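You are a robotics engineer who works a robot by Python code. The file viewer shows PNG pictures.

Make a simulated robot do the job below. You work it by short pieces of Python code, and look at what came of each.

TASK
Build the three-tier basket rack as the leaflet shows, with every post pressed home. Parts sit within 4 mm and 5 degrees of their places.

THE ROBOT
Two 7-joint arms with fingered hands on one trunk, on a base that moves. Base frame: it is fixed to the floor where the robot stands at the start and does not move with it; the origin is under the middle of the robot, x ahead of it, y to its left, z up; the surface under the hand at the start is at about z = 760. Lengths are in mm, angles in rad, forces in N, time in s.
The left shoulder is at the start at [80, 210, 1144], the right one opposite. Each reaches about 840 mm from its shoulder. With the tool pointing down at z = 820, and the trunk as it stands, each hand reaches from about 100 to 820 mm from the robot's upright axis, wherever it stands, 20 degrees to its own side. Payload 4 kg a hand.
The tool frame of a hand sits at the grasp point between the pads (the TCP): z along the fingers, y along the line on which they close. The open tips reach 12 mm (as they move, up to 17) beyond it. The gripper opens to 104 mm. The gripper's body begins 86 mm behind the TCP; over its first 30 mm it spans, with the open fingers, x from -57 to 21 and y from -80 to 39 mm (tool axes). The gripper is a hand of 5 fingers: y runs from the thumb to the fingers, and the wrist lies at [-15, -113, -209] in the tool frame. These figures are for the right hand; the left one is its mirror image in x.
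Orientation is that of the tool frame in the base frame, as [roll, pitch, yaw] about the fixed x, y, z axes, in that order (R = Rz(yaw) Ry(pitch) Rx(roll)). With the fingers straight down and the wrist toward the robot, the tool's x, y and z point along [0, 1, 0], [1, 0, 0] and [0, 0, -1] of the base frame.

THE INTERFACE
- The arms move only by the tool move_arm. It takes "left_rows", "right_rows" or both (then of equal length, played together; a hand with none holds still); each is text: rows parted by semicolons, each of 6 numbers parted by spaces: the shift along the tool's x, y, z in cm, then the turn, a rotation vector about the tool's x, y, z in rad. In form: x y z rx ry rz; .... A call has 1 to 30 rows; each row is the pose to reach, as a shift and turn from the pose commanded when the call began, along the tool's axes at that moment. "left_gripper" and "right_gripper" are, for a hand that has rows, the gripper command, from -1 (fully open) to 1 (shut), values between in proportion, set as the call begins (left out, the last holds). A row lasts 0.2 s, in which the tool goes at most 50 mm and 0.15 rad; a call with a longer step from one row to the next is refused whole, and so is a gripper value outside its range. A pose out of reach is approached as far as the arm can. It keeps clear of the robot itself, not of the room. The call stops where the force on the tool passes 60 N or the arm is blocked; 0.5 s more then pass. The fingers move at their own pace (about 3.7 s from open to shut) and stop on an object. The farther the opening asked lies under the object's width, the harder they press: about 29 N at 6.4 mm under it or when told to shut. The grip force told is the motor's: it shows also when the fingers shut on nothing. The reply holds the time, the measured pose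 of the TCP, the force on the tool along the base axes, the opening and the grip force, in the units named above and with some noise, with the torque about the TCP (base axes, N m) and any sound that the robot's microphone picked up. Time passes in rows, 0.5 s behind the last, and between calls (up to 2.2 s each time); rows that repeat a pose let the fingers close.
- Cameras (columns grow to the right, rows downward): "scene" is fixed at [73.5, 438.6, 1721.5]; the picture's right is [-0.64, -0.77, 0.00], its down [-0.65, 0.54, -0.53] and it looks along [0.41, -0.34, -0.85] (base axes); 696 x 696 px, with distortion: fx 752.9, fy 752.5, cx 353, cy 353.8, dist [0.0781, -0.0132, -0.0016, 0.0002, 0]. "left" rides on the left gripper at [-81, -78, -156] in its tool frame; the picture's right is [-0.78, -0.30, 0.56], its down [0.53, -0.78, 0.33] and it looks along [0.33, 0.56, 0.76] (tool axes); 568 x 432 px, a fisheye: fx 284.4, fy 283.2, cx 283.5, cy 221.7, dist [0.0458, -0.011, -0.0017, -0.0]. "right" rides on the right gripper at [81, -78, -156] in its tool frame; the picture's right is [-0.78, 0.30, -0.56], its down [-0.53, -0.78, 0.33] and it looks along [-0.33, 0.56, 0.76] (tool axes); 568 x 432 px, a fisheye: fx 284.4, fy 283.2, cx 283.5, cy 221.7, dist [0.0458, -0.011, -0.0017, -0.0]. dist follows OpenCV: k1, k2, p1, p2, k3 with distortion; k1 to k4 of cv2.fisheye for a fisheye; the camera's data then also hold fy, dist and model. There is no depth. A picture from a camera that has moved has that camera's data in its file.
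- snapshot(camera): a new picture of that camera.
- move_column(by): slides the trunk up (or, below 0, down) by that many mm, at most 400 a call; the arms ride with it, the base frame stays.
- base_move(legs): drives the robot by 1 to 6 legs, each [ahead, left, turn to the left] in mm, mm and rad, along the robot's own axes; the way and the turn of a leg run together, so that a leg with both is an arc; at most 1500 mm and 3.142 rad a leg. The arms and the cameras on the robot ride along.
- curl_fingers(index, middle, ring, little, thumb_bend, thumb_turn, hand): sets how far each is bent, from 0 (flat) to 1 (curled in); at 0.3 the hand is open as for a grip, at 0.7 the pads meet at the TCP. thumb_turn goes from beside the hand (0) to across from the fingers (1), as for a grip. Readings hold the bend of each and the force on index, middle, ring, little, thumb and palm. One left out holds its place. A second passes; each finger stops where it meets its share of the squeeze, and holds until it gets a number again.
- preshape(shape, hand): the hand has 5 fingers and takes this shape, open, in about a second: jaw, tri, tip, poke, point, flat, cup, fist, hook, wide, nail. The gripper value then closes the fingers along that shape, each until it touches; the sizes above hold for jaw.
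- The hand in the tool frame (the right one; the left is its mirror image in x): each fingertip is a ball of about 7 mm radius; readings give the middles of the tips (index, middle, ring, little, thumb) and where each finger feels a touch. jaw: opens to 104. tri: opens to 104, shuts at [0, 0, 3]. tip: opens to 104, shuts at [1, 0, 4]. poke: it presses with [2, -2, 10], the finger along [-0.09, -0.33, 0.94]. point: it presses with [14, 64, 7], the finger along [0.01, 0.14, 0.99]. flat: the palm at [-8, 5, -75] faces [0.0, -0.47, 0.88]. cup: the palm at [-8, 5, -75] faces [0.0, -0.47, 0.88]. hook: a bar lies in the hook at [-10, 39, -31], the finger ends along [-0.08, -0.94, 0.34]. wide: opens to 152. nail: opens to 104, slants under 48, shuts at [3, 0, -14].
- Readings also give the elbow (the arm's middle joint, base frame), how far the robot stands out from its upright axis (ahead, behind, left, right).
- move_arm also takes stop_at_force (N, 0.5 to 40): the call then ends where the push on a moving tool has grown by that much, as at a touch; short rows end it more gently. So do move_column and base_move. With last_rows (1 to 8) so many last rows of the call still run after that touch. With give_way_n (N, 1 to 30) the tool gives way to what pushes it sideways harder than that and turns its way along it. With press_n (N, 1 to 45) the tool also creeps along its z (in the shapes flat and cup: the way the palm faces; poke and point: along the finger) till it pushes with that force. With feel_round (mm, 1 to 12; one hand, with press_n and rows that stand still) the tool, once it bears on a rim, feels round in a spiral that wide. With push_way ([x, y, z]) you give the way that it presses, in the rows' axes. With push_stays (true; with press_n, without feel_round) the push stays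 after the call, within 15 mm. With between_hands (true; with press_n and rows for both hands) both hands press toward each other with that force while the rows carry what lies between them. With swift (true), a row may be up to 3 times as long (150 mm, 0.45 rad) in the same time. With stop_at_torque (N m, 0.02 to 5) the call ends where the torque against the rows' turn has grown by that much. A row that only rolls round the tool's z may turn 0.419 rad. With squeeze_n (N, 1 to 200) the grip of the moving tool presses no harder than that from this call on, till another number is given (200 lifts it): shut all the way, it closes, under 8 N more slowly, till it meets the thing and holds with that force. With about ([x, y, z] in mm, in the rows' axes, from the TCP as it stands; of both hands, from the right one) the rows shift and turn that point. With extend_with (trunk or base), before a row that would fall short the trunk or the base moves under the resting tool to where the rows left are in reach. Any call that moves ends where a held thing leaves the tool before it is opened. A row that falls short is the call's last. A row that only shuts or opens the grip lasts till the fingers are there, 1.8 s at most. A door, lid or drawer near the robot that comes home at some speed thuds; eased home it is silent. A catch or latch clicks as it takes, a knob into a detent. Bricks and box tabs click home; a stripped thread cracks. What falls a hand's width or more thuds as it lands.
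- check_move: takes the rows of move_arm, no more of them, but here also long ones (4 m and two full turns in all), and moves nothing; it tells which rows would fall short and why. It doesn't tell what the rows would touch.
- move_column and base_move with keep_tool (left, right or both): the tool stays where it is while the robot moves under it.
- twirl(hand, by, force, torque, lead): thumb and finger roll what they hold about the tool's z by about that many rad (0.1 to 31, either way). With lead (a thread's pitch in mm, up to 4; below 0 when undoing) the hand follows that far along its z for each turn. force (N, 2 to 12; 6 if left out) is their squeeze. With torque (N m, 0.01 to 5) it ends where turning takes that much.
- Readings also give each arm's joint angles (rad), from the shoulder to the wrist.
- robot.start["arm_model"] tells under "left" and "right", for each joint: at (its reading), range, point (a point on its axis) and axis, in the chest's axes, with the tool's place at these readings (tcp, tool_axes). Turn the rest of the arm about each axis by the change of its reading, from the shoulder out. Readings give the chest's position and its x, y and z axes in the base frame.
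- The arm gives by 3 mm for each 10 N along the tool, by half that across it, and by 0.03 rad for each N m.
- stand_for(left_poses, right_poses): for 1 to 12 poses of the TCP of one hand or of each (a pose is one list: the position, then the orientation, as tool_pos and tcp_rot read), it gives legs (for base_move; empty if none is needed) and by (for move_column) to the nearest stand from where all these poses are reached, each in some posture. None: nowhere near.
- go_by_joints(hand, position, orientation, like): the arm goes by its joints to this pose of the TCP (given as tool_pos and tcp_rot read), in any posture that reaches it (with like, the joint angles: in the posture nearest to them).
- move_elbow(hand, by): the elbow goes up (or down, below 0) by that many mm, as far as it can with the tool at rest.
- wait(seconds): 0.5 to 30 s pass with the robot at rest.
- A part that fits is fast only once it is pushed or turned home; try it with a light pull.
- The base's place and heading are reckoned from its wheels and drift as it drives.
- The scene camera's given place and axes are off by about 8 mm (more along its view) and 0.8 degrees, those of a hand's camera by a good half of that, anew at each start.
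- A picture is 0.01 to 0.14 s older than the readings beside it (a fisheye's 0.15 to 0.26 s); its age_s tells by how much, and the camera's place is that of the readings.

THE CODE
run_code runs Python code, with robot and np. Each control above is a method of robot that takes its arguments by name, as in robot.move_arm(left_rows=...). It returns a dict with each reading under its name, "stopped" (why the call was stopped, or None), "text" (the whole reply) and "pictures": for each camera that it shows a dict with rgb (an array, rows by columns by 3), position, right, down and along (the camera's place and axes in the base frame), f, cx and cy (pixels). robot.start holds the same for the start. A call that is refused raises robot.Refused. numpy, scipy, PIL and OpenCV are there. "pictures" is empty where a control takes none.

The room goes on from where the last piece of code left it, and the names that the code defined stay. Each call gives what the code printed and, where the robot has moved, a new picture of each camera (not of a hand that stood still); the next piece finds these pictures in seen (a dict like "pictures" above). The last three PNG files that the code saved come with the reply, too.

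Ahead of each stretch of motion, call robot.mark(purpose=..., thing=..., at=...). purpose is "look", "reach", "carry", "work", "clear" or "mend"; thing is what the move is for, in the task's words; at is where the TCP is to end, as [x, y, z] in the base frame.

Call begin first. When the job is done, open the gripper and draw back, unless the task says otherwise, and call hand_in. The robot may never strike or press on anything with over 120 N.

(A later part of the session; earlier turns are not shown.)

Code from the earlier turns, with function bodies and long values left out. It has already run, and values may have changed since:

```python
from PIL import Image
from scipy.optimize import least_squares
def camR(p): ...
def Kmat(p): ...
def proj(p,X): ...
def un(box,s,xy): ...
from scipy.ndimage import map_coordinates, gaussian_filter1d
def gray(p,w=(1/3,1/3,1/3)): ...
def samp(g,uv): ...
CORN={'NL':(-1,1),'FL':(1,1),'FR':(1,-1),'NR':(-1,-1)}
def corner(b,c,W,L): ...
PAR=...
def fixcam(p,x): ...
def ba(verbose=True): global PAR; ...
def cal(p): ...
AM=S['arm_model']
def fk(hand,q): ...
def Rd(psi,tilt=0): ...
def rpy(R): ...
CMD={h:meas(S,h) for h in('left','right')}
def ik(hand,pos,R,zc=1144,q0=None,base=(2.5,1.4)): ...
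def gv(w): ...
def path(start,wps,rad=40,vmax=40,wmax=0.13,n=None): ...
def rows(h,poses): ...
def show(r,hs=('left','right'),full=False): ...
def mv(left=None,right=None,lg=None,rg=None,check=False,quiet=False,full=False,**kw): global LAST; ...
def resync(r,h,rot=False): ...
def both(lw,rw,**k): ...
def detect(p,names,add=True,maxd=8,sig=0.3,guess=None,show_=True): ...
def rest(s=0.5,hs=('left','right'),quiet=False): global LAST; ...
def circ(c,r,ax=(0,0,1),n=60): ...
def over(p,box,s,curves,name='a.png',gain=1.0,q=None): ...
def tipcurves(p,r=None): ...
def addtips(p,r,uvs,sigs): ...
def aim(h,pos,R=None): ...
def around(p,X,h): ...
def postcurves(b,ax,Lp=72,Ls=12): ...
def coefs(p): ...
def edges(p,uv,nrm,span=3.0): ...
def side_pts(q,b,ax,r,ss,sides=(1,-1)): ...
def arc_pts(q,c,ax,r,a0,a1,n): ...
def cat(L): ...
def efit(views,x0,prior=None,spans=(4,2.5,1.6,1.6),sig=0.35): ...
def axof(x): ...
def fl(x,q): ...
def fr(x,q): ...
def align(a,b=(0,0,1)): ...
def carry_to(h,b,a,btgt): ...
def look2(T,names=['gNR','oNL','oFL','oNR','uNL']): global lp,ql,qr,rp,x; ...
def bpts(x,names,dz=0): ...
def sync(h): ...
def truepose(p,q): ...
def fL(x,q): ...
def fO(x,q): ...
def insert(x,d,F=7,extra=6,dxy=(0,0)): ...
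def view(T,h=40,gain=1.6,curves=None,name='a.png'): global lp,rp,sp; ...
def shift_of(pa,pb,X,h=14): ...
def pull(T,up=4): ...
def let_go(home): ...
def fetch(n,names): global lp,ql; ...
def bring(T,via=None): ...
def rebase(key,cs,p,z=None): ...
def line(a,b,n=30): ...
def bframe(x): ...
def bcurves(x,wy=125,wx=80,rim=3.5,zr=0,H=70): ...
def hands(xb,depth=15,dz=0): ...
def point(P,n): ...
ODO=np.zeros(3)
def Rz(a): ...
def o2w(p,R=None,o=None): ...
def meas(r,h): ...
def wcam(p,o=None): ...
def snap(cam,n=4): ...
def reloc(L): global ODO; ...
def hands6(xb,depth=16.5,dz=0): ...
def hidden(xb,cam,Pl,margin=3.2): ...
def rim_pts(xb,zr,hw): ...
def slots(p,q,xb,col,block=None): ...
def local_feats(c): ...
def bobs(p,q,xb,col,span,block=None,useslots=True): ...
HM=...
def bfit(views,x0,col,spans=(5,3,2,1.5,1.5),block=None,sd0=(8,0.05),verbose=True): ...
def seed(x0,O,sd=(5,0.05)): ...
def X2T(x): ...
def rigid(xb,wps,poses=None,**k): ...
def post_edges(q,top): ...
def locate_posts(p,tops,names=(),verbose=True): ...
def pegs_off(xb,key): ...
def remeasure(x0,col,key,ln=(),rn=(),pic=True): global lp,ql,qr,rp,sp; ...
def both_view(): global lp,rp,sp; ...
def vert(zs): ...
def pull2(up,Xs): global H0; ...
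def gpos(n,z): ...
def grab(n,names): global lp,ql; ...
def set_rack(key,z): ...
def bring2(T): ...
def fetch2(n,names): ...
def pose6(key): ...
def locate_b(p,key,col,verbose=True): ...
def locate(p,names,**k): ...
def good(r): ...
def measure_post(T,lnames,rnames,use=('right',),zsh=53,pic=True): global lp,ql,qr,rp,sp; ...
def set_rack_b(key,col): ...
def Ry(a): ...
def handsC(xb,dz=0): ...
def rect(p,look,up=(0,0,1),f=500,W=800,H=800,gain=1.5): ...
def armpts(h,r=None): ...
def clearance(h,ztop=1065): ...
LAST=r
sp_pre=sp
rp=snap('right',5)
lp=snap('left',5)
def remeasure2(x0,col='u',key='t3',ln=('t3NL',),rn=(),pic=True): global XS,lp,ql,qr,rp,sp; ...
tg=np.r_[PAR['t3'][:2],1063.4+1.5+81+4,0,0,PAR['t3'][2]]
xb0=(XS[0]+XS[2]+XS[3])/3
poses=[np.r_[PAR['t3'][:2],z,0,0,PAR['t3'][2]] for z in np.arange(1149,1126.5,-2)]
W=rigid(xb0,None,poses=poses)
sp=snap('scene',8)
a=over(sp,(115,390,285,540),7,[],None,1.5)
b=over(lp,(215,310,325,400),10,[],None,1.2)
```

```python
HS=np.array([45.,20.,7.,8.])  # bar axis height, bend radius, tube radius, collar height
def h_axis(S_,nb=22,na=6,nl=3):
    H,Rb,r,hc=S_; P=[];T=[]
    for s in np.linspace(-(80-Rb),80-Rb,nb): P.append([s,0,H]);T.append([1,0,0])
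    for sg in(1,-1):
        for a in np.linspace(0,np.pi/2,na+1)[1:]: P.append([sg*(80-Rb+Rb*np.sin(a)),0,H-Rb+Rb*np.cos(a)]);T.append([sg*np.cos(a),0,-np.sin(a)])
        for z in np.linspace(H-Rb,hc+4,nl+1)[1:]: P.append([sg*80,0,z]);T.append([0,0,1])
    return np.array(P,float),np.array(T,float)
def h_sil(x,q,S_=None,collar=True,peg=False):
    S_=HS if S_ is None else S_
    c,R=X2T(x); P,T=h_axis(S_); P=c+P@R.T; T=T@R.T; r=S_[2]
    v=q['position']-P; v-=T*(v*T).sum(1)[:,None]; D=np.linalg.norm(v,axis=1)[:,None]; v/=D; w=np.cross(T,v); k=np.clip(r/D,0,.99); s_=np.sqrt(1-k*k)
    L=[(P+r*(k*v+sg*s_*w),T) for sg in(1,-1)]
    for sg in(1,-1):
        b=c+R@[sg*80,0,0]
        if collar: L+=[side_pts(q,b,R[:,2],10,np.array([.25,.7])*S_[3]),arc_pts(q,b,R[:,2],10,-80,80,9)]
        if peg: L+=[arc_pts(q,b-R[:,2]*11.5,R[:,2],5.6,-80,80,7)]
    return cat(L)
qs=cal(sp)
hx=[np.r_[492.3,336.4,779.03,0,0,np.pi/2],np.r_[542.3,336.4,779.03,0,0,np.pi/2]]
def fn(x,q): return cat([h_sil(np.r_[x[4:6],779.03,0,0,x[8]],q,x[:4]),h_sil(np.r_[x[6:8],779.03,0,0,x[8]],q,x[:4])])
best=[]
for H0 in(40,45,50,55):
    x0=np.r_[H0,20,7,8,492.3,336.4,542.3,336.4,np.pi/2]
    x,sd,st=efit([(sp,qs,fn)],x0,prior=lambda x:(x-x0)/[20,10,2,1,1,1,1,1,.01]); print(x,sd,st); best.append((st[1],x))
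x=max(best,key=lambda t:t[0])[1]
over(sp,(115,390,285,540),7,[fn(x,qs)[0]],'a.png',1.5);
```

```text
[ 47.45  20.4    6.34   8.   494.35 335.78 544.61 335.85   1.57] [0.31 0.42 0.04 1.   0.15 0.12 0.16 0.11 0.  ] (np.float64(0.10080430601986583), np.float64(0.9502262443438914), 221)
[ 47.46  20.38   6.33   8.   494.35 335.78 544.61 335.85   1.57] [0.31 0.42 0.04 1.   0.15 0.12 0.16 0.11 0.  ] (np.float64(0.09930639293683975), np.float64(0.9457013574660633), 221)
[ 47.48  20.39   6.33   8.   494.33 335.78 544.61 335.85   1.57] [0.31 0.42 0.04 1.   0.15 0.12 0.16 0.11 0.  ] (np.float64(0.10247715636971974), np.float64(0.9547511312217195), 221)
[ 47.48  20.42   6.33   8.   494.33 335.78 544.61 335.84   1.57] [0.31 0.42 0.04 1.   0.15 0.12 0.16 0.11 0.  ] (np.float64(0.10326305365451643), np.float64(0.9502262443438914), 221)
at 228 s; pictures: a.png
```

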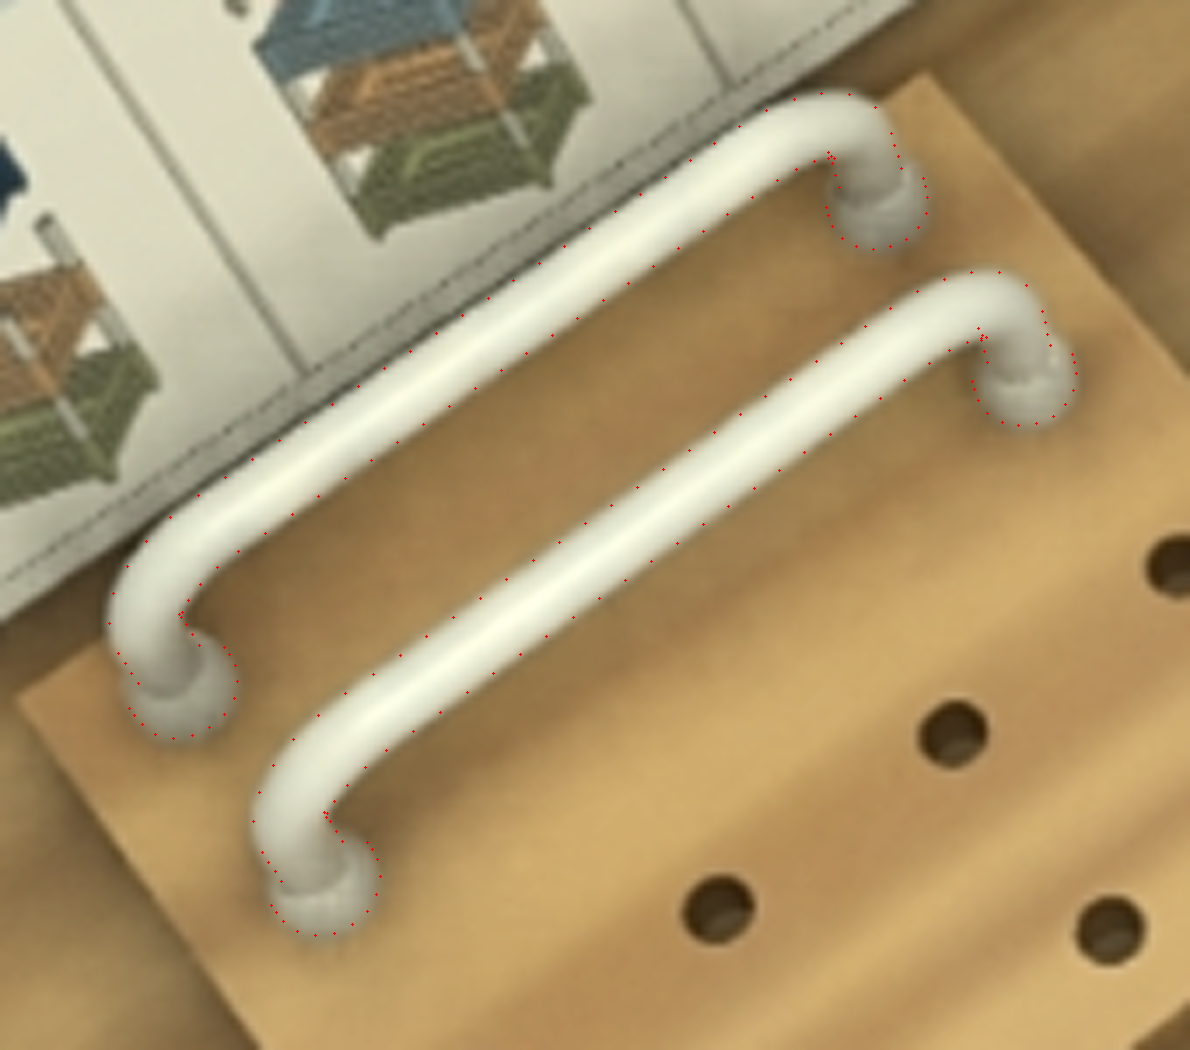

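```python
HS=np.array([47.5,20.4,6.2,8.])
PAR['t4']=np.r_[481.1,-33.4,-0.136,1133.2]
F4=bframe(pose6('t4'))
print(AM['left']['range'])
def occl(q,base,zc,targets):
    pts=fk('left',q)[2]+[base[0],base[1],zc]; tcp=fk('left',q)[0]+[base[0],base[1],zc]
    S_=np.vstack([line(pts[1],pts[3],15),line(pts[3],pts[5],15),line(pts[5],pts[5]+(tcp-pts[5])*.7,8)])
    out=[]
    for T in targets:
        Ln=line(cal(sp)['position'],T,80); out.append(int(np.linalg.norm(S_[:,None]-Ln[None],axis=2).min()))
    return out
q00=np.array([0.3,0.5,-1.2,1.6,0.3,-1.0,0.5])
for base in[(20,-150),(20,-60),(20,30),(60,-100)]:
  for zc in(1400,1457):
    print(base,zc)
    qp=q00
    for nm,P_,psi,tg_ in[('pick1',[492,336,830],0,[[492,256,780],[492,416,780]]),('pick2',[542,336,830],0,[[542,256,780],[542,416,780]]),('L-',F4([0,125,55]),-98,[F4([-80,125,0]),F4([80,125,0])]),('R-',F4([0,-125,55]),-98,[F4([-80,-125,0]),F4([80,-125,0])]),('L+',F4([0,125,55]),82,[F4([-80,125,0]),F4([80,125,0])]),('R+',F4([0,-125,55]),82,[F4([-80,-125,0]),F4([80,-125,0])])]:
        q,e,m,el=ik('left',P_,Rd(psi),zc=zc,q0=q00,base=base)
        print('  ',nm,'e %.1f m %.2f'%(e,m),'el',el.round(0),'q',q.round(2),'occ',occl(q,base,zc,tg_))
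```

```text
[[-1.8675, 1.8675], [-1.15192, 2.16421], [-2.56563, 2.56563], [0.03491, 2.56563], [-2.86234, 2.86234], [-2.00713, 2.00713], [-3.00197, 3.00197]]
(20, -150) 1400
   pick1 e 0.0 m 0.72 el [ 193.  130. 1125.] q [ 0.68  0.47  0.25  0.75  0.52 -0.87 -1.2 ] occ [20, 70]
   pick2 e 0.0 m 0.47 el [ 227.  156. 1147.] q [ 0.67  0.63  0.17  0.51  0.54 -0.75 -1.16] occ [14, 71]
   L- e 0.0 m 0.43 el [ 253.  311. 1351.] q [ 0.95  1.42 -1.38  1.3   2.   -1.58 -1.35] occ [57, 27]
   R- e 0.0 m 0.68 el [ 348.  204. 1320.] q [ 0.46  1.32 -1.3   1.5   1.72 -1.33 -0.74] occ [47, 53]
   L+ e 0.0 m 0.64 el [ 236. -196. 1322.] q [-1.01  1.32  1.35  1.65 -1.81 -1.37  0.84] occ [138, 81]
   R+ e 0.0 m 0.33 el [ 137. -237. 1361.] q [-1.37  1.45  1.41  1.22 -2.05 -1.68  1.53] occ [141, 108]
(20, -150) 1457
   pick1 e 0.0 m 0.33 el [ 210.  159. 1197.] q [ 0.76  0.59  0.19  0.36  0.69 -0.66 -1.43] occ [17, 70]
   pick2 e 8.5 m 0.00 el [ 254.  185. 1234.] q [ 0.71  0.79  0.34  0.03  0.63 -0.5  -1.51] occ [7, 78]
   L- e 0.0 m 0.49 el [ 248.  306. 1377.] q [ 0.96  1.31 -1.44  1.28  1.92 -1.52 -1.42] occ [39, 27]
   R- e 0.0 m 0.74 el [ 335.  202. 1343.] q [ 0.47  1.19 -1.36  1.48  1.63 -1.27 -0.81] occ [24, 52]
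   L+ e 0.0 m 0.70 el [ 225. -190. 1345.] q [-1.03  1.2   1.43  1.63 -1.7  -1.31  0.91] occ [138, 81]
   R+ e 0.0 m 0.40 el [ 135. -232. 1389.] q [-1.37  1.35  1.47  1.2  -1.97 -1.61  1.6 ] occ [141, 108]
(20, -60) 1400
   pick1 e 0.0 m 1.01 el [ 145.  173. 1105.] q [ 0.52  0.24  0.15  1.04  0.49 -0.82 -0.92] occ [30, 70]
   pick2 e 0.0 m 0.81 el [ 183.  196. 1116.] q [ 0.52  0.39  0.06  0.85  0.47 -0.74 -0.84] occ [23, 71]
   L- e 0.0 m 0.53 el [ 289.  372. 1337.] q [ 0.8   1.37 -1.34  1.39  1.92 -1.48 -1.13] occ [70, 27]
   R- e 0.0 m 0.72 el [ 378.  218. 1318.] q [ 0.18  1.31 -1.25  1.35  1.61 -1.29 -0.63] occ [72, 53]
   L+ e 0.0 m 0.53 el [ 194. -128. 1332.] q [-1.17  1.36  1.35  1.52 -1.92 -1.48  1.09] occ [138, 81]
   R+ e 0.0 m 0.19 el [ 160. -145. 1379.] q [-1.3   1.51  1.44  0.81 -2.06 -1.82  1.82] occ [130, 108]
(20, -60) 1457
   pick1 e 0.0 m 0.72 el [ 162.  185. 1166.] q [ 0.55  0.31  0.13  0.75  0.61 -0.64 -1.11] occ [25, 70]
   pick2 e 0.0 m 0.47 el [ 204.  214. 1184.] q [ 0.55  0.49 -0.    0.51  0.67 -0.53 -1.05] occ [18, 71]
   L- e 0.0 m 0.59 el [ 281.  367. 1362.] q [ 0.8   1.26 -1.41  1.37  1.83 -1.42 -1.2 ] occ [49, 27]
   R- e 0.0 m 0.78 el [ 365.  218. 1339.] q [ 0.18  1.18 -1.28  1.33  1.52 -1.23 -0.69] occ [43, 53]
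   L+ e 0.0 m 0.60 el [ 187. -121. 1358.] q [-1.18  1.24  1.44  1.5  -1.82 -1.41  1.17] occ [138, 81]
   R+ e 0.0 m 0.25 el [ 161. -140. 1404.] q [-1.29  1.4   1.46  0.79 -1.98 -1.76  1.89] occ [115, 108]
(20, 30) 1400
   pick1 e 0.0 m 1.17 el [ 106.  241. 1100.] q [ 0.34  0.09  0.05  1.21  0.34 -0.72 -0.58] occ [38, 70]
   pick2 e 0.0 m 0.99 el [ 149.  261. 1105.] q [ 0.38  0.25 -0.08  1.03  0.32 -0.68 -0.49] occ [34, 71]
   L- e 0.0 m 0.61 el [ 330.  415. 1328.] q [ 0.58  1.34 -1.3   1.4   1.82 -1.4  -0.94] occ [90, 27]
   R- e 0.0 m 0.74 el [ 386.  222. 1318.] q [-0.12  1.32 -1.15  1.11  1.51 -1.27 -0.6 ] occ [106, 53]
   L+ e 0.0 m 0.42 el [ 172.  -48. 1348.] q [-1.25  1.41  1.37  1.31 -1.99 -1.59  1.35] occ [138, 81]
   R+ e 6.7 m 0.00 el [ 244.  -24. 1409.] q [-1.    1.57  1.99  0.03 -2.45 -2.01  2.3 ] occ [67, 106]
(20, 30) 1457
   pick1 e 0.0 m 0.91 el [ 123.  247. 1158.] q [ 0.34  0.15  0.05  0.94  0.45 -0.54 -0.72] occ [35, 70]
   pick2 e 0.0 m 0.70 el [ 170.  266. 1167.] q [ 0.35  0.33 -0.05  0.74  0.44 -0.48 -0.63] occ [30, 71]
   L- e 0.0 m 0.67 el [ 319.  411. 1352.] q [ 0.59  1.22 -1.36  1.38  1.73 -1.34 -1.01] occ [65, 27]
   R- e 0.0 m 0.80 el [ 374.  222. 1341.] q [-0.13  1.2  -1.16  1.09  1.43 -1.2  -0.66] occ [74, 53]
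   L+ e 0.0 m 0.48 el [ 168.  -42. 1375.] q [-1.25  1.3   1.43  1.29 -1.91 -1.53  1.42] occ [133, 81]
   R+ e 9.0 m 0.00 el [ 245.  -19. 1412.] q [-1.    1.46  0.85  0.03 -1.3  -1.94  2.33] occ [66, 105]
(60, -100) 1400
   pick1 e 0.0 m 1.02 el [ 182.  133. 1104.] q [ 0.6   0.23  0.26  1.06  0.54 -0.91 -1.12] occ [23, 70]
   pick2 e 0.0 m 0.86 el [ 213.  155. 1113.] q [ 0.59  0.36  0.17  0.89  0.51 -0.83 -1.03] occ [17, 71]
   L- e 0.0 m 0.51 el [ 283.  364. 1340.] q [ 0.99  1.38 -1.38  1.54  1.97 -1.49 -1.16] occ [54, 27]
   R- e 0.0 m 0.74 el [ 401.  227. 1317.] q [ 0.35  1.3  -1.31  1.6   1.63 -1.27 -0.55] occ [46, 53]
   L+ e 0.0 m 0.59 el [ 218. -171. 1324.] q [-1.22  1.32  1.37  1.75 -1.88 -1.42  0.93] occ [138, 81]
   R+ e 0.0 m 0.27 el [ 144. -191. 1373.] q [-1.48  1.49  1.46  1.17 -2.09 -1.74  1.68] occ [101, 108]
(60, -100) 1457
   pick1 e 0.0 m 0.74 el [ 198.  147. 1165.] q [ 0.63  0.3   0.26  0.78  0.63 -0.74 -1.3 ] occ [19, 70]
   pick2 e 0.0 m 0.54 el [ 230.  174. 1179.] q [ 0.64  0.45  0.14  0.57  0.66 -0.64 -1.24] occ [12, 71]
   L- e 0.0 m 0.58 el [ 275.  360. 1366.] q [ 1.    1.27 -1.47  1.52  1.87 -1.43 -1.23] occ [33, 27]
   R- e 0.0 m 0.80 el [ 386.  227. 1337.] q [ 0.37  1.17 -1.38  1.58  1.52 -1.21 -0.62] occ [17, 53]
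   L+ e 0.0 m 0.62 el [ 207. -164. 1351.] q [-1.25  1.21  1.49  1.73 -1.77 -1.35  1.02] occ [138, 81]
   R+ e 0.0 m 0.34 el [ 144. -187. 1401.] q [-1.48  1.39  1.52  1.15 -2.01 -1.67  1.75] occ [97, 108]
at 228 s; pictures: none, as the robot has not moved
```

```python
def camat(h,P,R,p):
    q=cal(p); P0,R0=p['tcp']; dR=R@R0.T; q2=dict(q); q2['position']=np.array(P)+dR@(q['position']-P0)
    q2['right'],q2['down'],q2['along']=(dR@camR(q)).T; return q2
b0=np.array(LAST['robot x, y, heading']); B0=np.r_[o2w(np.r_[b0[:2],0])[:2],b0[2]+ODO[2]]; B1=np.array([30,-25,0.])
def pre(P,R):
    M=Rz(B0[2]-B1[2]); return np.r_[B0[:2],0]+M@(np.array(P,float)-np.r_[B1[:2],0]),M@R
for P,psi in[([520,-345,1195],82),([560,-345,1195],82),([520,-345,1195],65),([560,-345,1185],65)]:
    R=Rz(np.radians(psi-90))@Ry(-25)@Rd(90); q=camat('right',P,R,rp)
    uv=proj(q,[point(PAR,'t4'+c) for c in CORN]); print(P,psi,q['position'],uv.round(0).tolist(),map_coordinates(HM['right'],[uv[:,1],uv[:,0]],order=0))
parkR=(np.array([540,-345,1190.]),Rz(np.radians(70-90))@Ry(-25)@Rd(90))
sync('left'); sync('right')
pl,Rl=CMD['left']; pr,Rr=CMD['right']
L1=pre([490,250,1185],Rd(0)); R1=pre(*parkR); print(L1[0],R1[0])
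W=both([(pl+[0,0,55],Rl),L1],[(pr+[-8,0,60],Rr),R1],rad=25,vmax=38)
print(len(W['left'])); print(np.array([w[0] for w in W['right']])[:5]); c=mv(**W,check=True)
```

```text
[520, -345, 1195] 82 [ 360.47 -403.7  1302.42] [[286.0, -14.0], [327.0, 65.0], [288.0, 143.0], [212.0, 23.0]] [0 0 0 0]
[560, -345, 1195] 82 [ 400.47 -403.7  1302.42] [[274.0, -33.0], [317.0, 47.0], [270.0, 118.0], [187.0, -8.0]] [0 0 0 0]
[520, -345, 1195] 65 [ 350.28 -354.5  1302.42] [[233.0, -71.0], [293.0, 6.0], [264.0, 111.0], [151.0, 0.0]] [0 0 0 0]
[560, -345, 1185] 65 [ 390.28 -354.5  1292.42] [[220.0, -93.0], [284.0, -14.0], [247.0, 87.0], [120.0, -34.0]] [0 0 0 0]
[ 401.13   88.21 1185.  ] [ 597.27 -475.75 1190.  ]
12
[[ 492.92 -157.81 1130.34]
 [ 489.83 -161.46 1163.18]
 [ 497.61 -187.51 1173.77]
 [ 509.62 -222.23 1175.73]
 [ 521.63 -256.96 1177.68]]
every row is in reach
left fingertips at the last pose, as now bent (base frame): [[407.0, 86.0, 1182.0], [402.0, 102.0, 1182.0], [392.0, 116.0, 1252.0], [388.0, 127.0, 1256.0], [393.0, 92.0, 1184.0]]
right fingertips at the last pose, as now bent (base frame): [[592.0, -469.0, 1184.0], [606.0, -470.0, 1190.0], [591.0, -476.0, 1260.0], [600.0, -479.0, 1269.0], [598.0, -482.0, 1189.0]]
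at 228 s; pictures: scene
```

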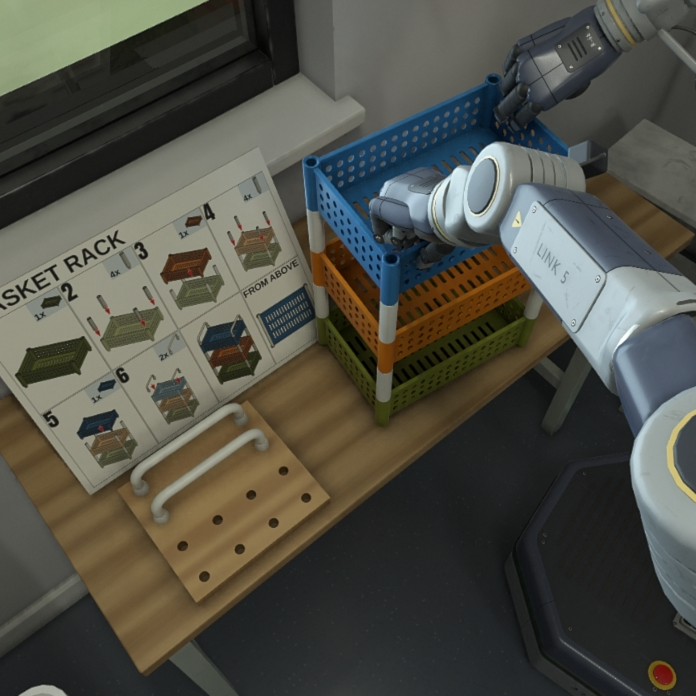

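```python
for P,psi,tl in[([500,-345,1185],105,25),([500,-345,1185],115,25),([500,-345,1185],125,25),([550,-345,1185],125,25),([550,-345,1185],120,35),([500,-345,1185],115,40)]:
    R=Rz(np.radians(psi-90))@Ry(-tl)@Rd(90); q=camat('right',P,R,rp)
    uv=proj(q,[point(PAR,'t4'+c) for c in CORN]); print(P,psi,tl,q['position'],uv.round(0).tolist(),map_coordinates(HM['right'],[uv[:,1],uv[:,0]],order=0))
    qq,e,m,el=ik('right',P,R,zc=1457,q0=LAST['right_joint angles'],base=(30,-25)); print('    ',e.round(1),m.round(2),el.round(0),qq.round(2))
```

```text
[500, -345, 1185] 105 25 [ 376.09 -461.37 1292.42] [[342.0, 76.0], [364.0, 153.0], [322.0, 203.0], [283.0, 83.0]] [0 0 1 0]
     0.0 0.53 [ 162. -504. 1331.] [ 1.3   1.15 -1.35  1.42  1.85 -1.47 -1.92]
[500, -345, 1185] 115 25 [ 398.18 -481.12 1292.42] [[355.0, 112.0], [371.0, 188.0], [326.0, 226.0], [299.0, 107.0]] [0 1 1 0]
     0.0 0.45 [ 182. -507. 1349.] [ 1.23  1.22 -1.39  1.31  1.94 -1.56 -2.1 ]
[500, -345, 1185] 125 25 [ 423.37 -496.73 1292.42] [[365.0, 148.0], [376.0, 223.0], [329.0, 249.0], [313.0, 131.0]] [0 1 1 0]
     0.0 0.36 [ 204. -506. 1366.] [ 1.16  1.27 -1.42  1.2   2.   -1.65 -2.27]
[550, -345, 1185] 125 25 [ 473.37 -496.73 1292.42] [[361.0, 125.0], [372.0, 200.0], [322.0, 214.0], [305.0, 96.0]] [0 1 1 0]
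     0.0 0.32 [ 253. -484. 1370.] [ 0.97  1.29 -1.35  0.95  1.97 -1.68 -2.33]
[550, -345, 1185] 120 35 [ 446.25 -497.66 1264.78] [[345.0, 105.0], [349.0, 181.0], [307.0, 198.0], [299.0, 75.0]] [0 1 0 0]
     0.0 0.41 [ 215. -488. 1332.] [ 1.1   1.16 -1.25  1.1   1.92 -1.59 -2.35]
[500, -345, 1185] 115 40 [ 377.61 -490.71 1249.99] [[340.0, 109.0], [340.0, 184.0], [303.0, 220.0], [300.0, 97.0]] [0 1 1 0]
     0.0 0.47 [ 142. -486. 1294.] [ 1.36  1.02 -1.26  1.4   1.86 -1.54 -2.28]
at 228 s; pictures: none, as the robot has not moved
```

```python
parkR=(np.array([545,-350,1190.]),Rz(np.radians(105-90))@Ry(-25)@Rd(90))
q=camat('right',*parkR,rp); uv=proj(q,[point(PAR,'t4'+c)+[0,0,15] for c in CORN]); print(uv.round(0).tolist(),map_coordinates(HM['right'],[uv[:,1],uv[:,0]],order=0))
R1=pre(*parkR)
W=both([(pl+[0,0,55],Rl),L1],[(pr+[-8,0,60],Rr),R1],rad=25,vmax=38)
W={'left':[(pl,Rl)]*5+W['left'],'right':[(pr,Rr)]*5+W['right']}
c=mv(**W,check=True)
if 'every row is in reach' in c['text']:
    robot.mark(purpose='clear',thing='blue basket',at=L1[0].tolist())
    r=mv(left=W['left'][:3],right=W['right'][:3],lg=gv(30),rg=gv(30))
    print(r['left_fingertips'],r['right_fingertips'])
```

```text
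[[340.0, 53.0], [363.0, 131.0], [319.0, 170.0], [277.0, 45.0]] [0 0 0 0]
every row is in reach
left fingertips at the last pose, as now bent (base frame): [[407.0, 86.0, 1182.0], [402.0, 102.0, 1182.0], [392.0, 116.0, 1252.0], [388.0, 127.0, 1256.0], [393.0, 92.0, 1184.0]]
right fingertips at the last pose, as now bent (base frame): [[597.0, -476.0, 1184.0], [610.0, -469.0, 1190.0], [600.0, -482.0, 1260.0], [609.0, -479.0, 1269.0], [609.0, -483.0, 1189.0]]
t 230.1 stopped None
   left_mean force : [0.44, -0.69, 0.39]
   right_mean force : [-0.12, 0.57, 0.47]
   left joints allow a turn about the tool's z of : [0.175, -2.618]
   right joints allow a turn about the tool's z of : [3.84, -3.316]
left [ 415.7    63.58 1112.5 ] err [-0.1  0.5 -0.2] rot err mrad [ 1.98 -0.31 -2.  ] F [-0.8, 0.2, -0.8] M [-0.02, 0.01, 0.0] w 30.3 gf 0.1 [0.1, 0.1, 0.0, 0.0, 0.0, 0.0]
right [ 493.85 -158.51 1111.9 ] err [-1.5 -0.7 -0.2] rot err mrad [ 0.79 -1.07  1.47] F [-0.1, 0.7, -0.7] M [-0.01, 0.0, 0.01] w 32.4 gf 0.1 [0.0, 0.1, 0.1, 0.0, 0.1, 0.0]
[[-7.8, 22.4, 4.4], [7.7, 22.5, 3.9], [25.2, -7.3, -55.7], [37.1, -8.0, -61.6], [-0.4, -23.0, 2.8]] [[8.7, 22.0, 4.4], [-9.1, 22.4, 3.5], [-25.7, -6.6, -56.0], [-36.8, -8.2, -62.0], [-1.2, -23.4, 2.6]]
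at 230 s; pictures: scene, right, left
```

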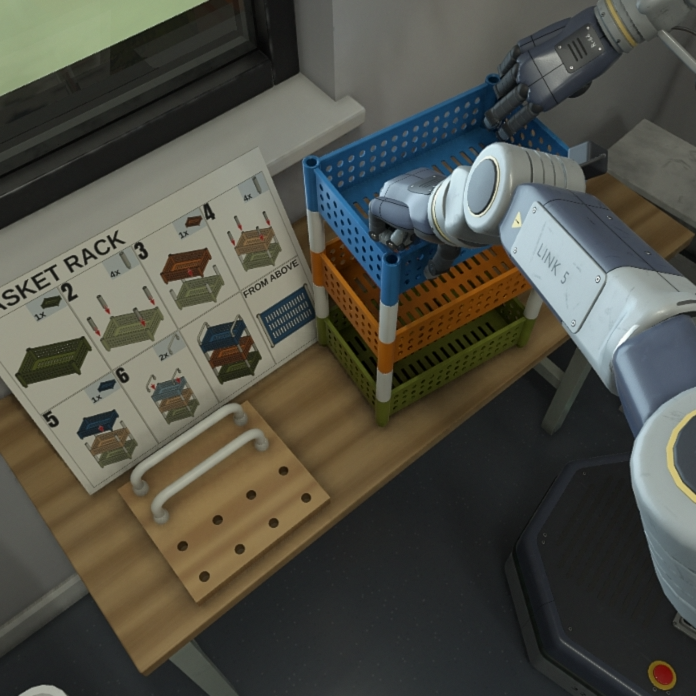

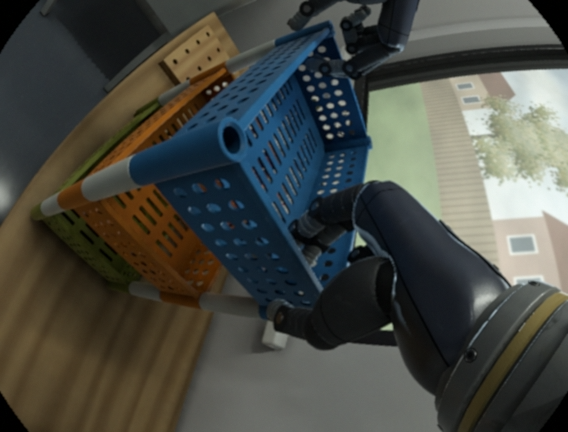

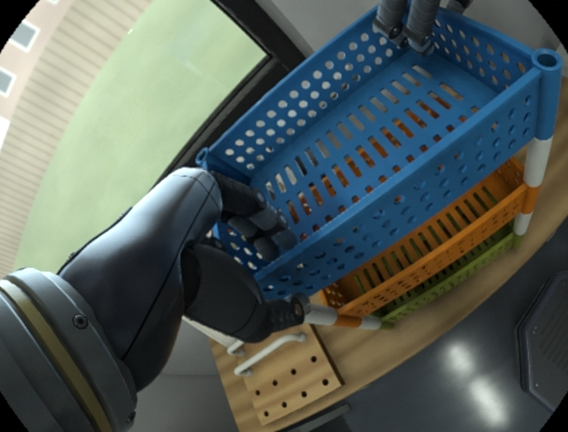

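```python
r=mv(left=W['left'][5:],right=W['right'][5:],full=True)
if not r['stopped']:
    clearance('left',1135); clearance('right',1135)
    w=B1[2]-B0[2]; dloc=(Rz(-B0[2])@np.r_[B1[:2]-B0[:2],0])[:2]
    A=np.array([[np.sin(w),-(1-np.cos(w))],[1-np.cos(w),np.sin(w)]])/w; v=np.linalg.solve(A,dloc); print(v,w)
    robot.mark(purpose='reach',thing='handle',at=[493,336,830])
    r=robot.base_move(legs=[[float(v[0]),float(v[1]),float(w)]]); LAST=r; sync('left'); sync('right'); show(r,full=True); print(r['robot x, y, heading'])
```

```text
t 233.7 stopped None
   left joints allow a turn about the tool's z of : [3.491, -2.269]
   right joints allow a turn about the tool's z of : [3.665, -1.571]
left [ 401.63   89.2  1185.7 ] err [0.5  0.99 0.7 ] rot err mrad [ 3.05  0.16 -6.8 ] F [-0.2, 0.3, 0.0] M [0.01, 0.03, 0.05] w 30.3 gf 0.1 [0.0, 0.0, 0.0, 0.1, 0.0, 0.1]
   tips [[-7.8, 22.4, 4.4], [7.7, 22.5, 3.9], [25.2, -7.3, -55.7], [37.1, -8.0, -61.6], [-0.4, -23.0, 2.8]] bend [0.58, 0.58, 0.95, 0.96, 0.58, 1.0] q [1.29, 1.522, -1.805, 2.025, 0.894, -0.948, 0.96] elbow [33.0, 241.3, 1451.6] chest [26.2, -286.6, 1458.4]
right [ 600.49 -479.93 1188.5 ] err [-2.87 -0.57 -1.5 ] rot err mrad [ 3.65  0.13 -5.69] F [0.4, 0.1, -1.0] M [0.02, -0.01, -0.02] w 32.4 gf 0.0 [0.0, 0.0, 0.0, 0.0, 0.0, 0.1]
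   tips [[8.7, 22.0, 4.4], [-9.1, 22.4, 3.5], [-25.7, -6.6, -56.0], [-36.8, -8.2, -62.0], [-1.2, -23.4, 2.6]] bend [0.59, 0.58, 0.95, 0.96, 0.57, 1.0] q [1.026, 0.949, -0.834, 1.241, 1.473, -1.763, -1.946] elbow [312.5, -643.8, 1271.7] chest [26.2, -286.6, 1458.4]
left elbow [  36.21  231.1  1449.02] wrist [ 285.98   72.43 1395.67] axis to rack 294 at [ 285.98   72.43 1395.67]
right elbow [ 313.31 -650.27 1272.34] wrist [ 590.2  -619.44 1385.38] axis to rack 499 at [ 222.42 -550.36 1378.56]
[ 39.71 265.2 ] -0.2508726832351213
t 236.2 stopped None
left [ 481.51  256.11 1184.4 ] err [0. 0. 0.] rot err mrad [0. 0. 0.] F [-1.0, 0.6, -0.4] M [0.04, 0.02, 0.01] w 30.3 gf 0.0 [0.1, 0.0, 0.0, 0.0, 0.1, 0.0]
   tips [[-7.8, 22.4, 4.4], [7.7, 22.5, 3.9], [25.2, -7.3, -55.7], [37.1, -8.0, -61.6], [-0.4, -23.0, 2.8]] bend [0.58, 0.58, 0.95, 0.96, 0.58, 1.0] q [1.29, 1.522, -1.805, 2.021, 0.894, -0.946, 0.958] elbow [157.1, 479.5, 1449.9] chest [30.3, -22.3, 1459.0]
right [ 545.94 -343.67 1190.  ] err [0. 0. 0.] rot err mrad [0. 0. 0.] F [0.2, 0.9, 0.0] M [-0.04, 0.01, 0.0] w 32.4 gf 0.0 [0.1, 0.1, 0.1, 0.1, 0.0, 0.0]
   tips [[8.7, 22.0, 4.4], [-9.1, 22.4, 3.5], [-25.7, -6.6, -56.0], [-36.8, -8.2, -62.0], [-1.2, -23.4, 2.6]] bend [0.59, 0.58, 0.95, 0.96, 0.57, 1.0] q [1.023, 0.953, -0.834, 1.239, 1.471, -1.763, -1.946] elbow [227.0, -440.0, 1273.5] chest [30.3, -22.3, 1459.0]
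[29.7, -27.5, 0.023]
at 236 s; pictures: scene, right, left
```

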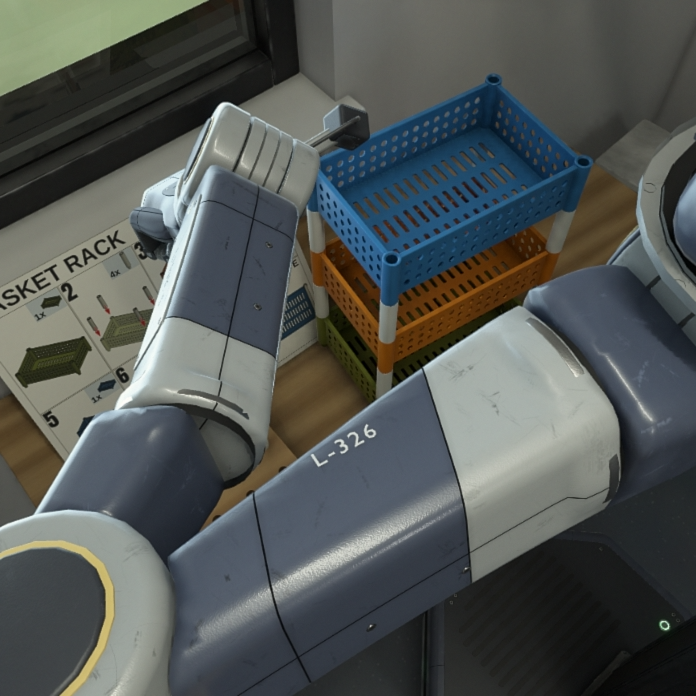

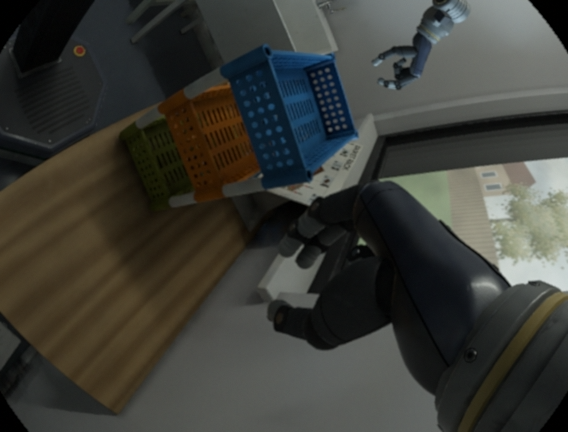

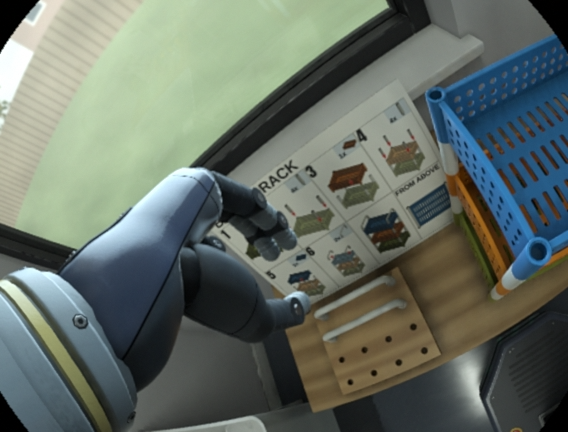

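```python
sp=snap('scene',6); rp=snap('right',5); lp=snap('left',5)
x4=bfit([(sp,cal(sp))],pose6('t4'),'u'); set_rack_b('t4','u'); detect(sp,['t4'+c for c in CORN],add=False)
x4=pose6('t4'); xl=x4.copy(); xr=x4.copy()
for i in range(2): xl=bfit([(lp,cal(lp))],xl,'u'); xr=bfit([(rp,cal(rp))],xr,'u')
for k in [k for k in PAR if k.startswith('p_')]: PAR['h'+k[1:]]=np.r_[PAR[k],779.0]
holes=[k for k in PAR if k.startswith('h_')]
def blobs(p,names,rad=6):
    q=cal(p); g=gray(p); out={}
    for n in names:
        u=proj(q,point(PAR,n))[0]; H,W_=g.shape
        if not(rad+2<u[0]<W_-rad-2 and rad+2<u[1]<H-rad-2): continue
        if p['cam'] in HM and HM[p['cam']][int(u[1]),int(u[0])]: continue
        for it in range(4):
            x0,y0=int(round(u[0])),int(round(u[1])); w=g[max(y0-rad,0):y0+rad+1,max(x0-rad,0):x0+rad+1]
            if w.shape!=(2*rad+1,2*rad+1): break
            bg=np.percentile(w,75); m=np.clip((bg*0.8-w)/(bg*0.3),0,1); yy,xx=np.mgrid[-rad:rad+1,-rad:rad+1]
            if m.sum()<3: break
            u=np.array([x0+(m*xx).sum()/m.sum(),y0+(m*yy).sum()/m.sum()])
        else: out[n]=u; print(n,u,u-proj(q,point(PAR,n))[0],m.sum().round())
    return out
ob=blobs(lp,holes); ob2=detect(lp,['t4NL','t4FL'],add=False)
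cur=[h_sil(h,cal(lp))[0] for h in hx]+[circ(PAR[k],6,n=10) for k in holes]
Image.fromarray(np.vstack([over(lp,(268,60,568,410),3,cur+bcurves(x4,rim=3,zr=-1.1),None,1.3),over(rp,(100,20,400,220),3,bcurves(x4,rim=3,zr=-1.1),None,1.9)])).save('a.png')
```

```text
u ['scene'] [ 480.69  -33.24 1133.04] mrad [  -0.57    0.13 -133.26] sd [0.2  0.23 0.31 0.75 0.7  0.5 ] n 254 med 0.11 in 0.95
u ['scene'] [ 480.59  -33.14 1133.2 ] mrad [  -0.01    0.01 -132.97] sd [0.05 0.05 0.03 0.1  0.1  0.41] n 252 med 0.11 in 0.96
t4 moved [-0.51  0.26  0.   -0.01  0.01  3.03]
t4NL scene [391.32 258.89] d [0.2  0.02] r 5.99 rms 0.12 in 1.00 xy [417.73 101.36] OK
t4FL scene [307.17 161.08] d [-3.75 -1.05] r 5.74 rms 0.95 in 0.73 xy [580.38  82.47] rej
t4FR scene [493.16  79.44] d [ 0.03 -0.05] r 6.00 rms 0.41 in 1.00 xy [ 543.35 -167.87] OK
t4NR scene [583.06 161.71] d [0.14 0.04] r 5.98 rms 0.17 in 1.00 xy [ 384.56 -146.64] OK
u ['left'] [ 481.12  -31.46 1132.78] mrad [  -2.92    7.39 -126.37] sd [0.13 0.12 0.29 1.39 2.36 0.91] n 124 med 0.21 in 0.87
u ['right'] [ 478.78  -29.95 1132.26] mrad [  -9.64    0.78 -117.52] sd [0.09 0.33 0.14 0.73 1.21 0.92] n 218 med 0.29 in 0.82
u ['left'] [ 481.13  -31.46 1132.8 ] mrad [  -3.      7.63 -126.4 ] sd [0.13 0.12 0.29 1.39 2.32 0.91] n 124 med 0.21 in 0.87
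u ['right'] [ 478.78  -29.79 1132.19] mrad [  -9.4     1.06 -117.73] sd [0.09 0.33 0.14 0.71 1.22 0.92] n 220 med 0.29 in 0.82
h_n0 [423.88 350.11] [0.72 0.45] 38.0
h_f0 [412.89 326.52] [0.52 0.71] 36.0
h_n1 [398.26 362.06] [0.79 0.62] 36.0
h_f1 [388.05 338.68] [0.62 0.96] 32.0
h_n2 [373.52 372.58] [0.91 0.87] 32.0
h_f2 [364.03 349.58] [0.71 0.95] 30.0
h_n3 [349.85 381.75] [0.9  0.93] 26.0
h_f3 [341.35 359.42] [0.9  1.25] 28.0
t4NL left [537.37 250.71] d [-1.59  1.27] r 6.42 rms 0.39 in 1.00 xy [417.83 102.98] OK
t4FL left [435.17  94.69] d [-1.32  2.43] r 5.78 rms 0.18 in 1.00 xy [574.98  83.08] OK
at 236 s; pictures: a.png
```

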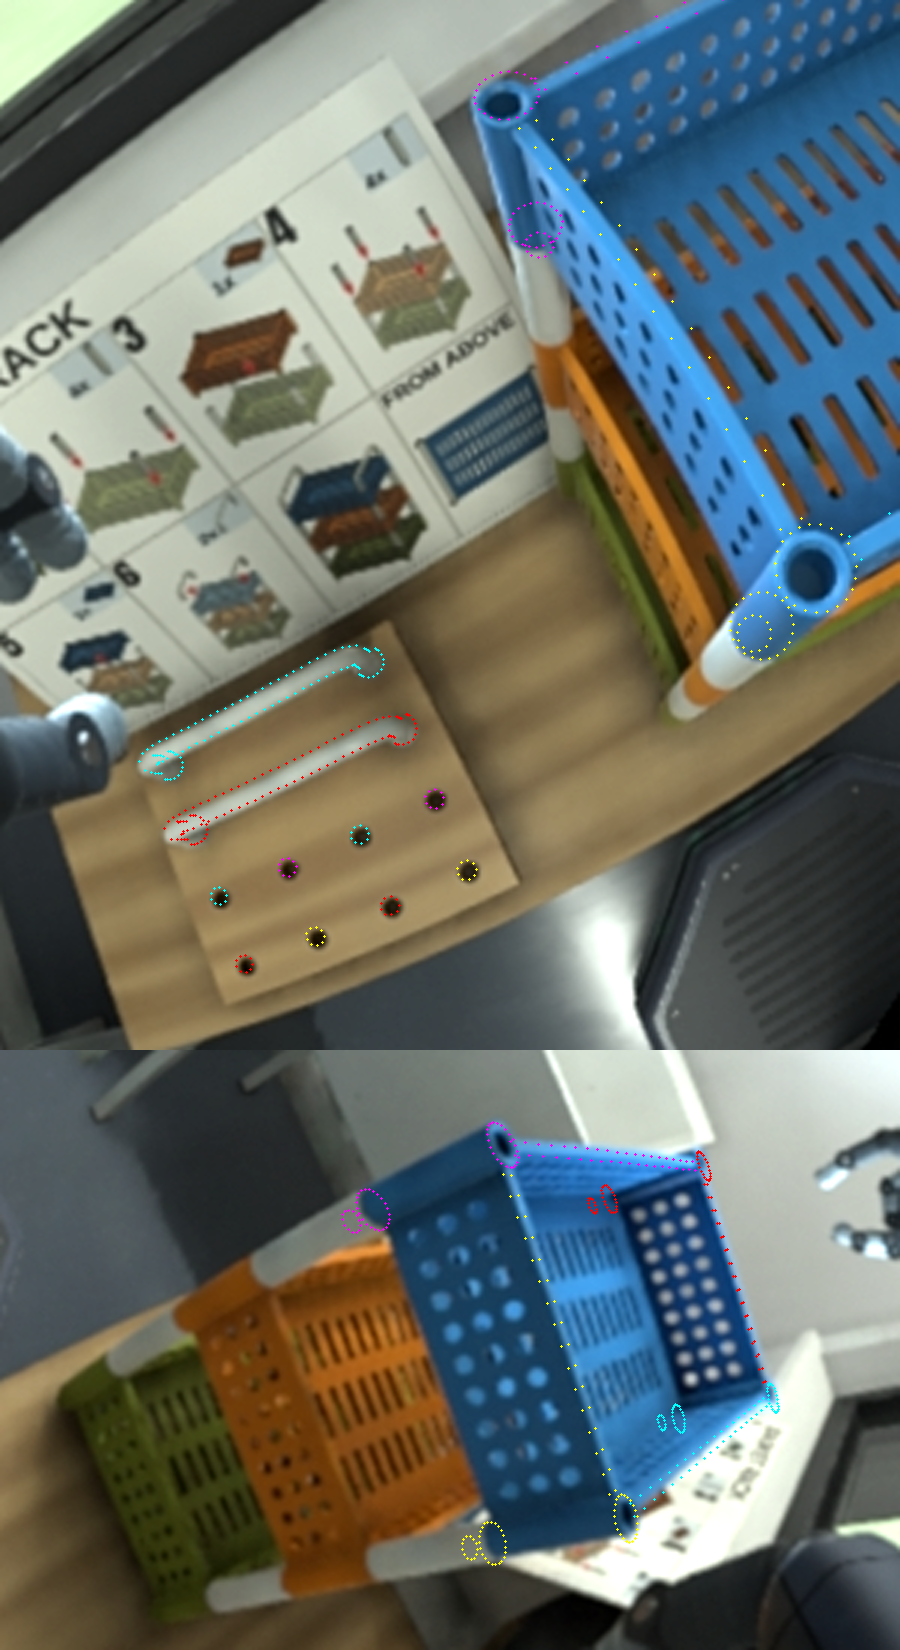

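```python
obr={'t4'+c:proj(cal(rp),bpts(xr,[c]))[0] for c in CORN}
reloc([(lp,{**ob,**ob2}),(rp,obr)])
lp=wcam(lp); rp=wcam(rp)
def loc_pts(p,o,sig=0.3,sp_=2,sr=0.004):
    q0=cal(p); f=lambda x:np.r_[((proj(fixcam(q0,x),[point(PAR,k) for k in o])-np.array(list(o.values())))/sig).ravel(),x[:3]/sp_,x[3:]/sr]
    s=least_squares(f,np.zeros(6),x_scale='jac',loss='soft_l1',f_scale=2); q=fixcam(q0,s.x); print('cam shift',q['position']-q0['position'],s.x[3:]*1e3,'rms px',np.std(f(s.x)[:-6])*sig); return q
ql=loc_pts(lp,{**ob,**ob2})
os_=blobs(sp_pre,holes,7)
qs=loc_pts(sp_pre,os_,sp_=1,sr=0.001)
RC=[10.]
def h_sil(x,q,S_=None,collar=True,peg=False,rc=None):
    S_=HS if S_ is None else S_; rc=RC[0] if rc is None else rc
    c,R=X2T(x); P,T=h_axis(S_); P=c+P@R.T; T=T@R.T; r=S_[2]
    v=q['position']-P; v-=T*(v*T).sum(1)[:,None]; D=np.linalg.norm(v,axis=1)[:,None]; v/=D; w=np.cross(T,v); k=np.clip(r/D,0,.99); s_=np.sqrt(1-k*k)
    L=[(P+r*(k*v+sg*s_*w),T) for sg in(1,-1)]
    for sg in(1,-1):
        b=c+R@[sg*80,0,0]
        if collar: L+=[side_pts(q,b,R[:,2],rc,np.array([.25,.7])*S_[3]),arc_pts(q,b,R[:,2],rc,-80,80,9)]
        if peg: L+=[arc_pts(q,b-R[:,2]*11.5,R[:,2],5.6,-80,80,7)]
    return cat(L)
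def fn(x,q): return cat([h_sil(np.r_[x[4:6],x[9],0,0,x[8]],q,x[:4],rc=x[10]),h_sil(np.r_[x[6:8],x[9],0,0,x[8]],q,x[:4],rc=x[10])])
x0=np.r_[47.5,20,6.2,8,493.3,336.4,543.3,336.4,np.pi/2,781,10]
x,sd,st=efit([(sp_pre,qs,fn),(lp,ql,fn)],x0,prior=lambda x:(x-x0)/[20,10,2,1,3,3,3,3,.01,5,2]); print(x,sd,st)
V0=[(sp_pre,qs,fn),(lp,ql,fn)]; xh=x.copy()
G1=np.r_[x[4:6],x[9]+x[0]]
pl,Rl=CMD['left']
Wl=path(CMD['left'],[(G1+[-5,0,180],Rd(0)),(G1+[0,0,40],Rd(0))],rad=60,vmax=40)
print(len(Wl)); c=mv(left=Wl,check=True)
```

```text
ODO [-0.2  -5.24 -6.19] res [-0.61  0.57 -0.52  0.35 -0.64  0.5  -0.58  0.2  -0.74  0.34 -0.64  0.29 -0.7   0.35 -0.81  0.07  1.62  0.61  0.69 -1.04  1.27  1.06  1.07  1.49 -0.91  1.12
 -0.6   0.38]
cam shift [-1.18 -0.55  2.  ] [ 1.43 -1.83  2.49] rms px 0.07582465096351068
h_n0 [305.61 497.31] [-0.17 -0.6 ] 75.0
h_f0 [283.09 470.4 ] [-0.18 -0.49] 67.0
h_n1 [273.15 522.44] [-0.19 -0.7 ] 78.0
h_f1 [250.7  494.36] [-0.18 -0.47] 73.0
h_n2 [239.3  548.57] [-0.18 -0.7 ] 82.0
h_f2 [217.16 519.46] [-0.08 -0.63] 78.0
h_n3 [203.93 576.06] [-0.36 -0.7 ] 89.0
h_f3 [182.12 545.57] [-0.17 -0.62] 83.0
cam shift [-0.4   0.14 -0.09] [-0.34  0.08 -0.19] rms px 0.0706455716915189
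[ 49.15  20.8    6.28   8.   492.01 336.45 542.25 336.55   1.57 780.45   9.14] [0.45 0.4  0.04 1.   0.11 0.09 0.13 0.1  0.   0.46 0.11] (np.float64(0.18475091536839652), np.float64(0.9080459770114943), 435)
10
every row is in reach
left fingertips at the last pose, as now bent (base frame): [[512.0, 333.0, 867.0], [512.0, 349.0, 867.0], [483.0, 366.0, 927.0], [482.0, 378.0, 933.0], [467.0, 341.0, 868.0]]
at 236 s; pictures: scene
```

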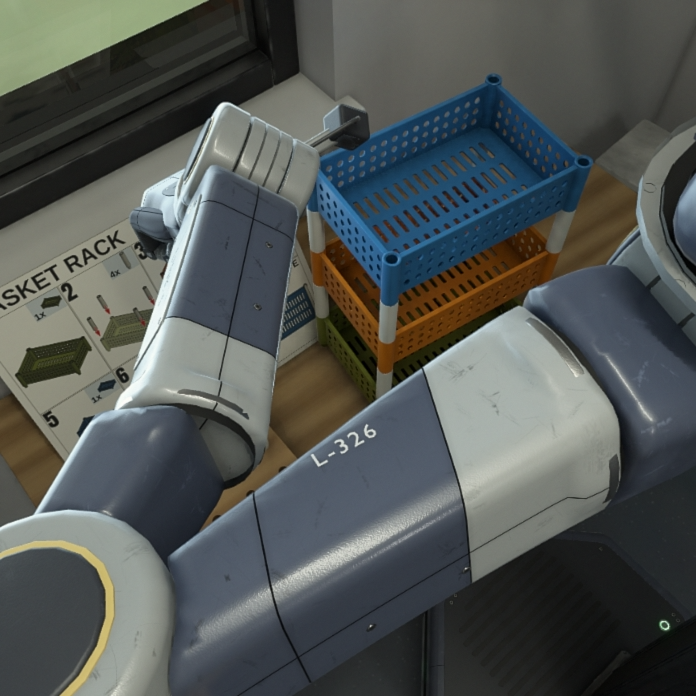

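```python
HS=np.array([49.15,20.8,6.15,8.]); RC[0]=9.1
hx=[np.r_[xh[4:6],xh[9],0,0,xh[8]],np.r_[xh[6:8],xh[9],0,0,xh[8]]]
Wl=path(CMD['left'],[(G1+[-5,0,180],Rd(0)),(G1+[0,0,32],Rd(0))],rad=60,vmax=40)
robot.mark(purpose='reach',thing='handle',at=(G1+[0,0,2.5]).tolist())
r=mv(left=Wl+[Wl[-1]],full=True); clearance('left',1135)
def hmask(p,q,P,extra=None):
    uv=proj(q,P); H,W_=p['rgb'].shape[:2]; ok=(uv[:,0]>3)&(uv[:,1]>3)&(uv[:,0]<W_-4)&(uv[:,1]<H-4)
    if p['cam'] in HM: ok&=map_coordinates(HM[p['cam']],[uv[:,1],uv[:,0]],order=0)==0
    if extra is not None: ok&=extra(P,uv)
    return ok
def hfit(views,x0,sd0=(4,4,4,.05,.05,.05),spans=(5,3,2,1.5),peg=False,verbose=True):
    V=[]
    for v in views:
        p,q=v[:2]; m=hmask(p,q,h_sil(x0,q,peg=peg)[0],v[2] if len(v)>2 else None)
        V.append((p,q,(lambda m:lambda x,q:tuple(a[m] for a in h_sil(x,q,peg=peg)))(m)))
    x,sd,st=efit(V,x0,prior=lambda x:(x-x0)/np.array(sd0),spans=spans)
    if verbose: print([v[0]['cam'] for v in views],x[:3],'mrad',x[3:]*1e3,'sd',sd*[1,1,1,1e3,1e3,1e3],'med %.2f in %.2f n %d'%st)
    return x
lp=snap('left',5); sp=snap('scene',5)
x1=hfit([(lp,cal(lp))],hx[0],sd0=(4,4,4,.005,.005,.01)); x2=hfit([(lp,cal(lp))],hx[1],sd0=(4,4,4,.005,.005,.01))
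over(lp,(150,130,450,432),4,[h_sil(x1,cal(lp))[0],h_sil(x2,cal(lp))[0]],'a.png',1.3);
```

```text
t 238.7 stopped None
   left joints allow a turn about the tool's z of : [0.349, -2.269]
left [492.33 333.31 860.7 ] err [ 0.32 -3.14 -0.9 ] rot err mrad [ 2.01  3.59 -4.98] F [0.3, 0.3, -0.4] M [-0.02, 0.0, 0.0] w 30.3 gf 0.1 [0.1, 0.0, 0.0, 0.0, 0.0, 0.0]
   tips [[-7.8, 22.4, 4.4], [7.7, 22.5, 3.9], [25.2, -7.3, -55.7], [37.1, -8.0, -61.6], [-0.4, -23.0, 2.8]] bend [0.58, 0.58, 0.95, 0.96, 0.58, 1.0] q [1.232, 0.853, -2.138, 1.031, 0.466, -0.218, 0.744] elbow [154.8, 415.5, 1269.9] chest [28.7, -24.1, 1458.6]
left elbow [ 160.48  409.78 1269.98] wrist [ 377.45  346.91 1071.53] axis to rack 249 at [ 377.45  346.91 1071.53]
['left'] [487.74 332.95 792.53] mrad [ -15.36   -2.29 1569.25] sd [0.47 0.11 1.22 6.59 4.48 2.88] med 0.18 in 0.90 n 60
['left'] [542.32 333.71 780.95] mrad [  -2.85   -2.03 1576.34] sd [0.84 0.11 1.23 5.02 4.84 4.33] med 0.12 in 0.98 n 55
at 239 s; pictures: scene, left, a.png
```

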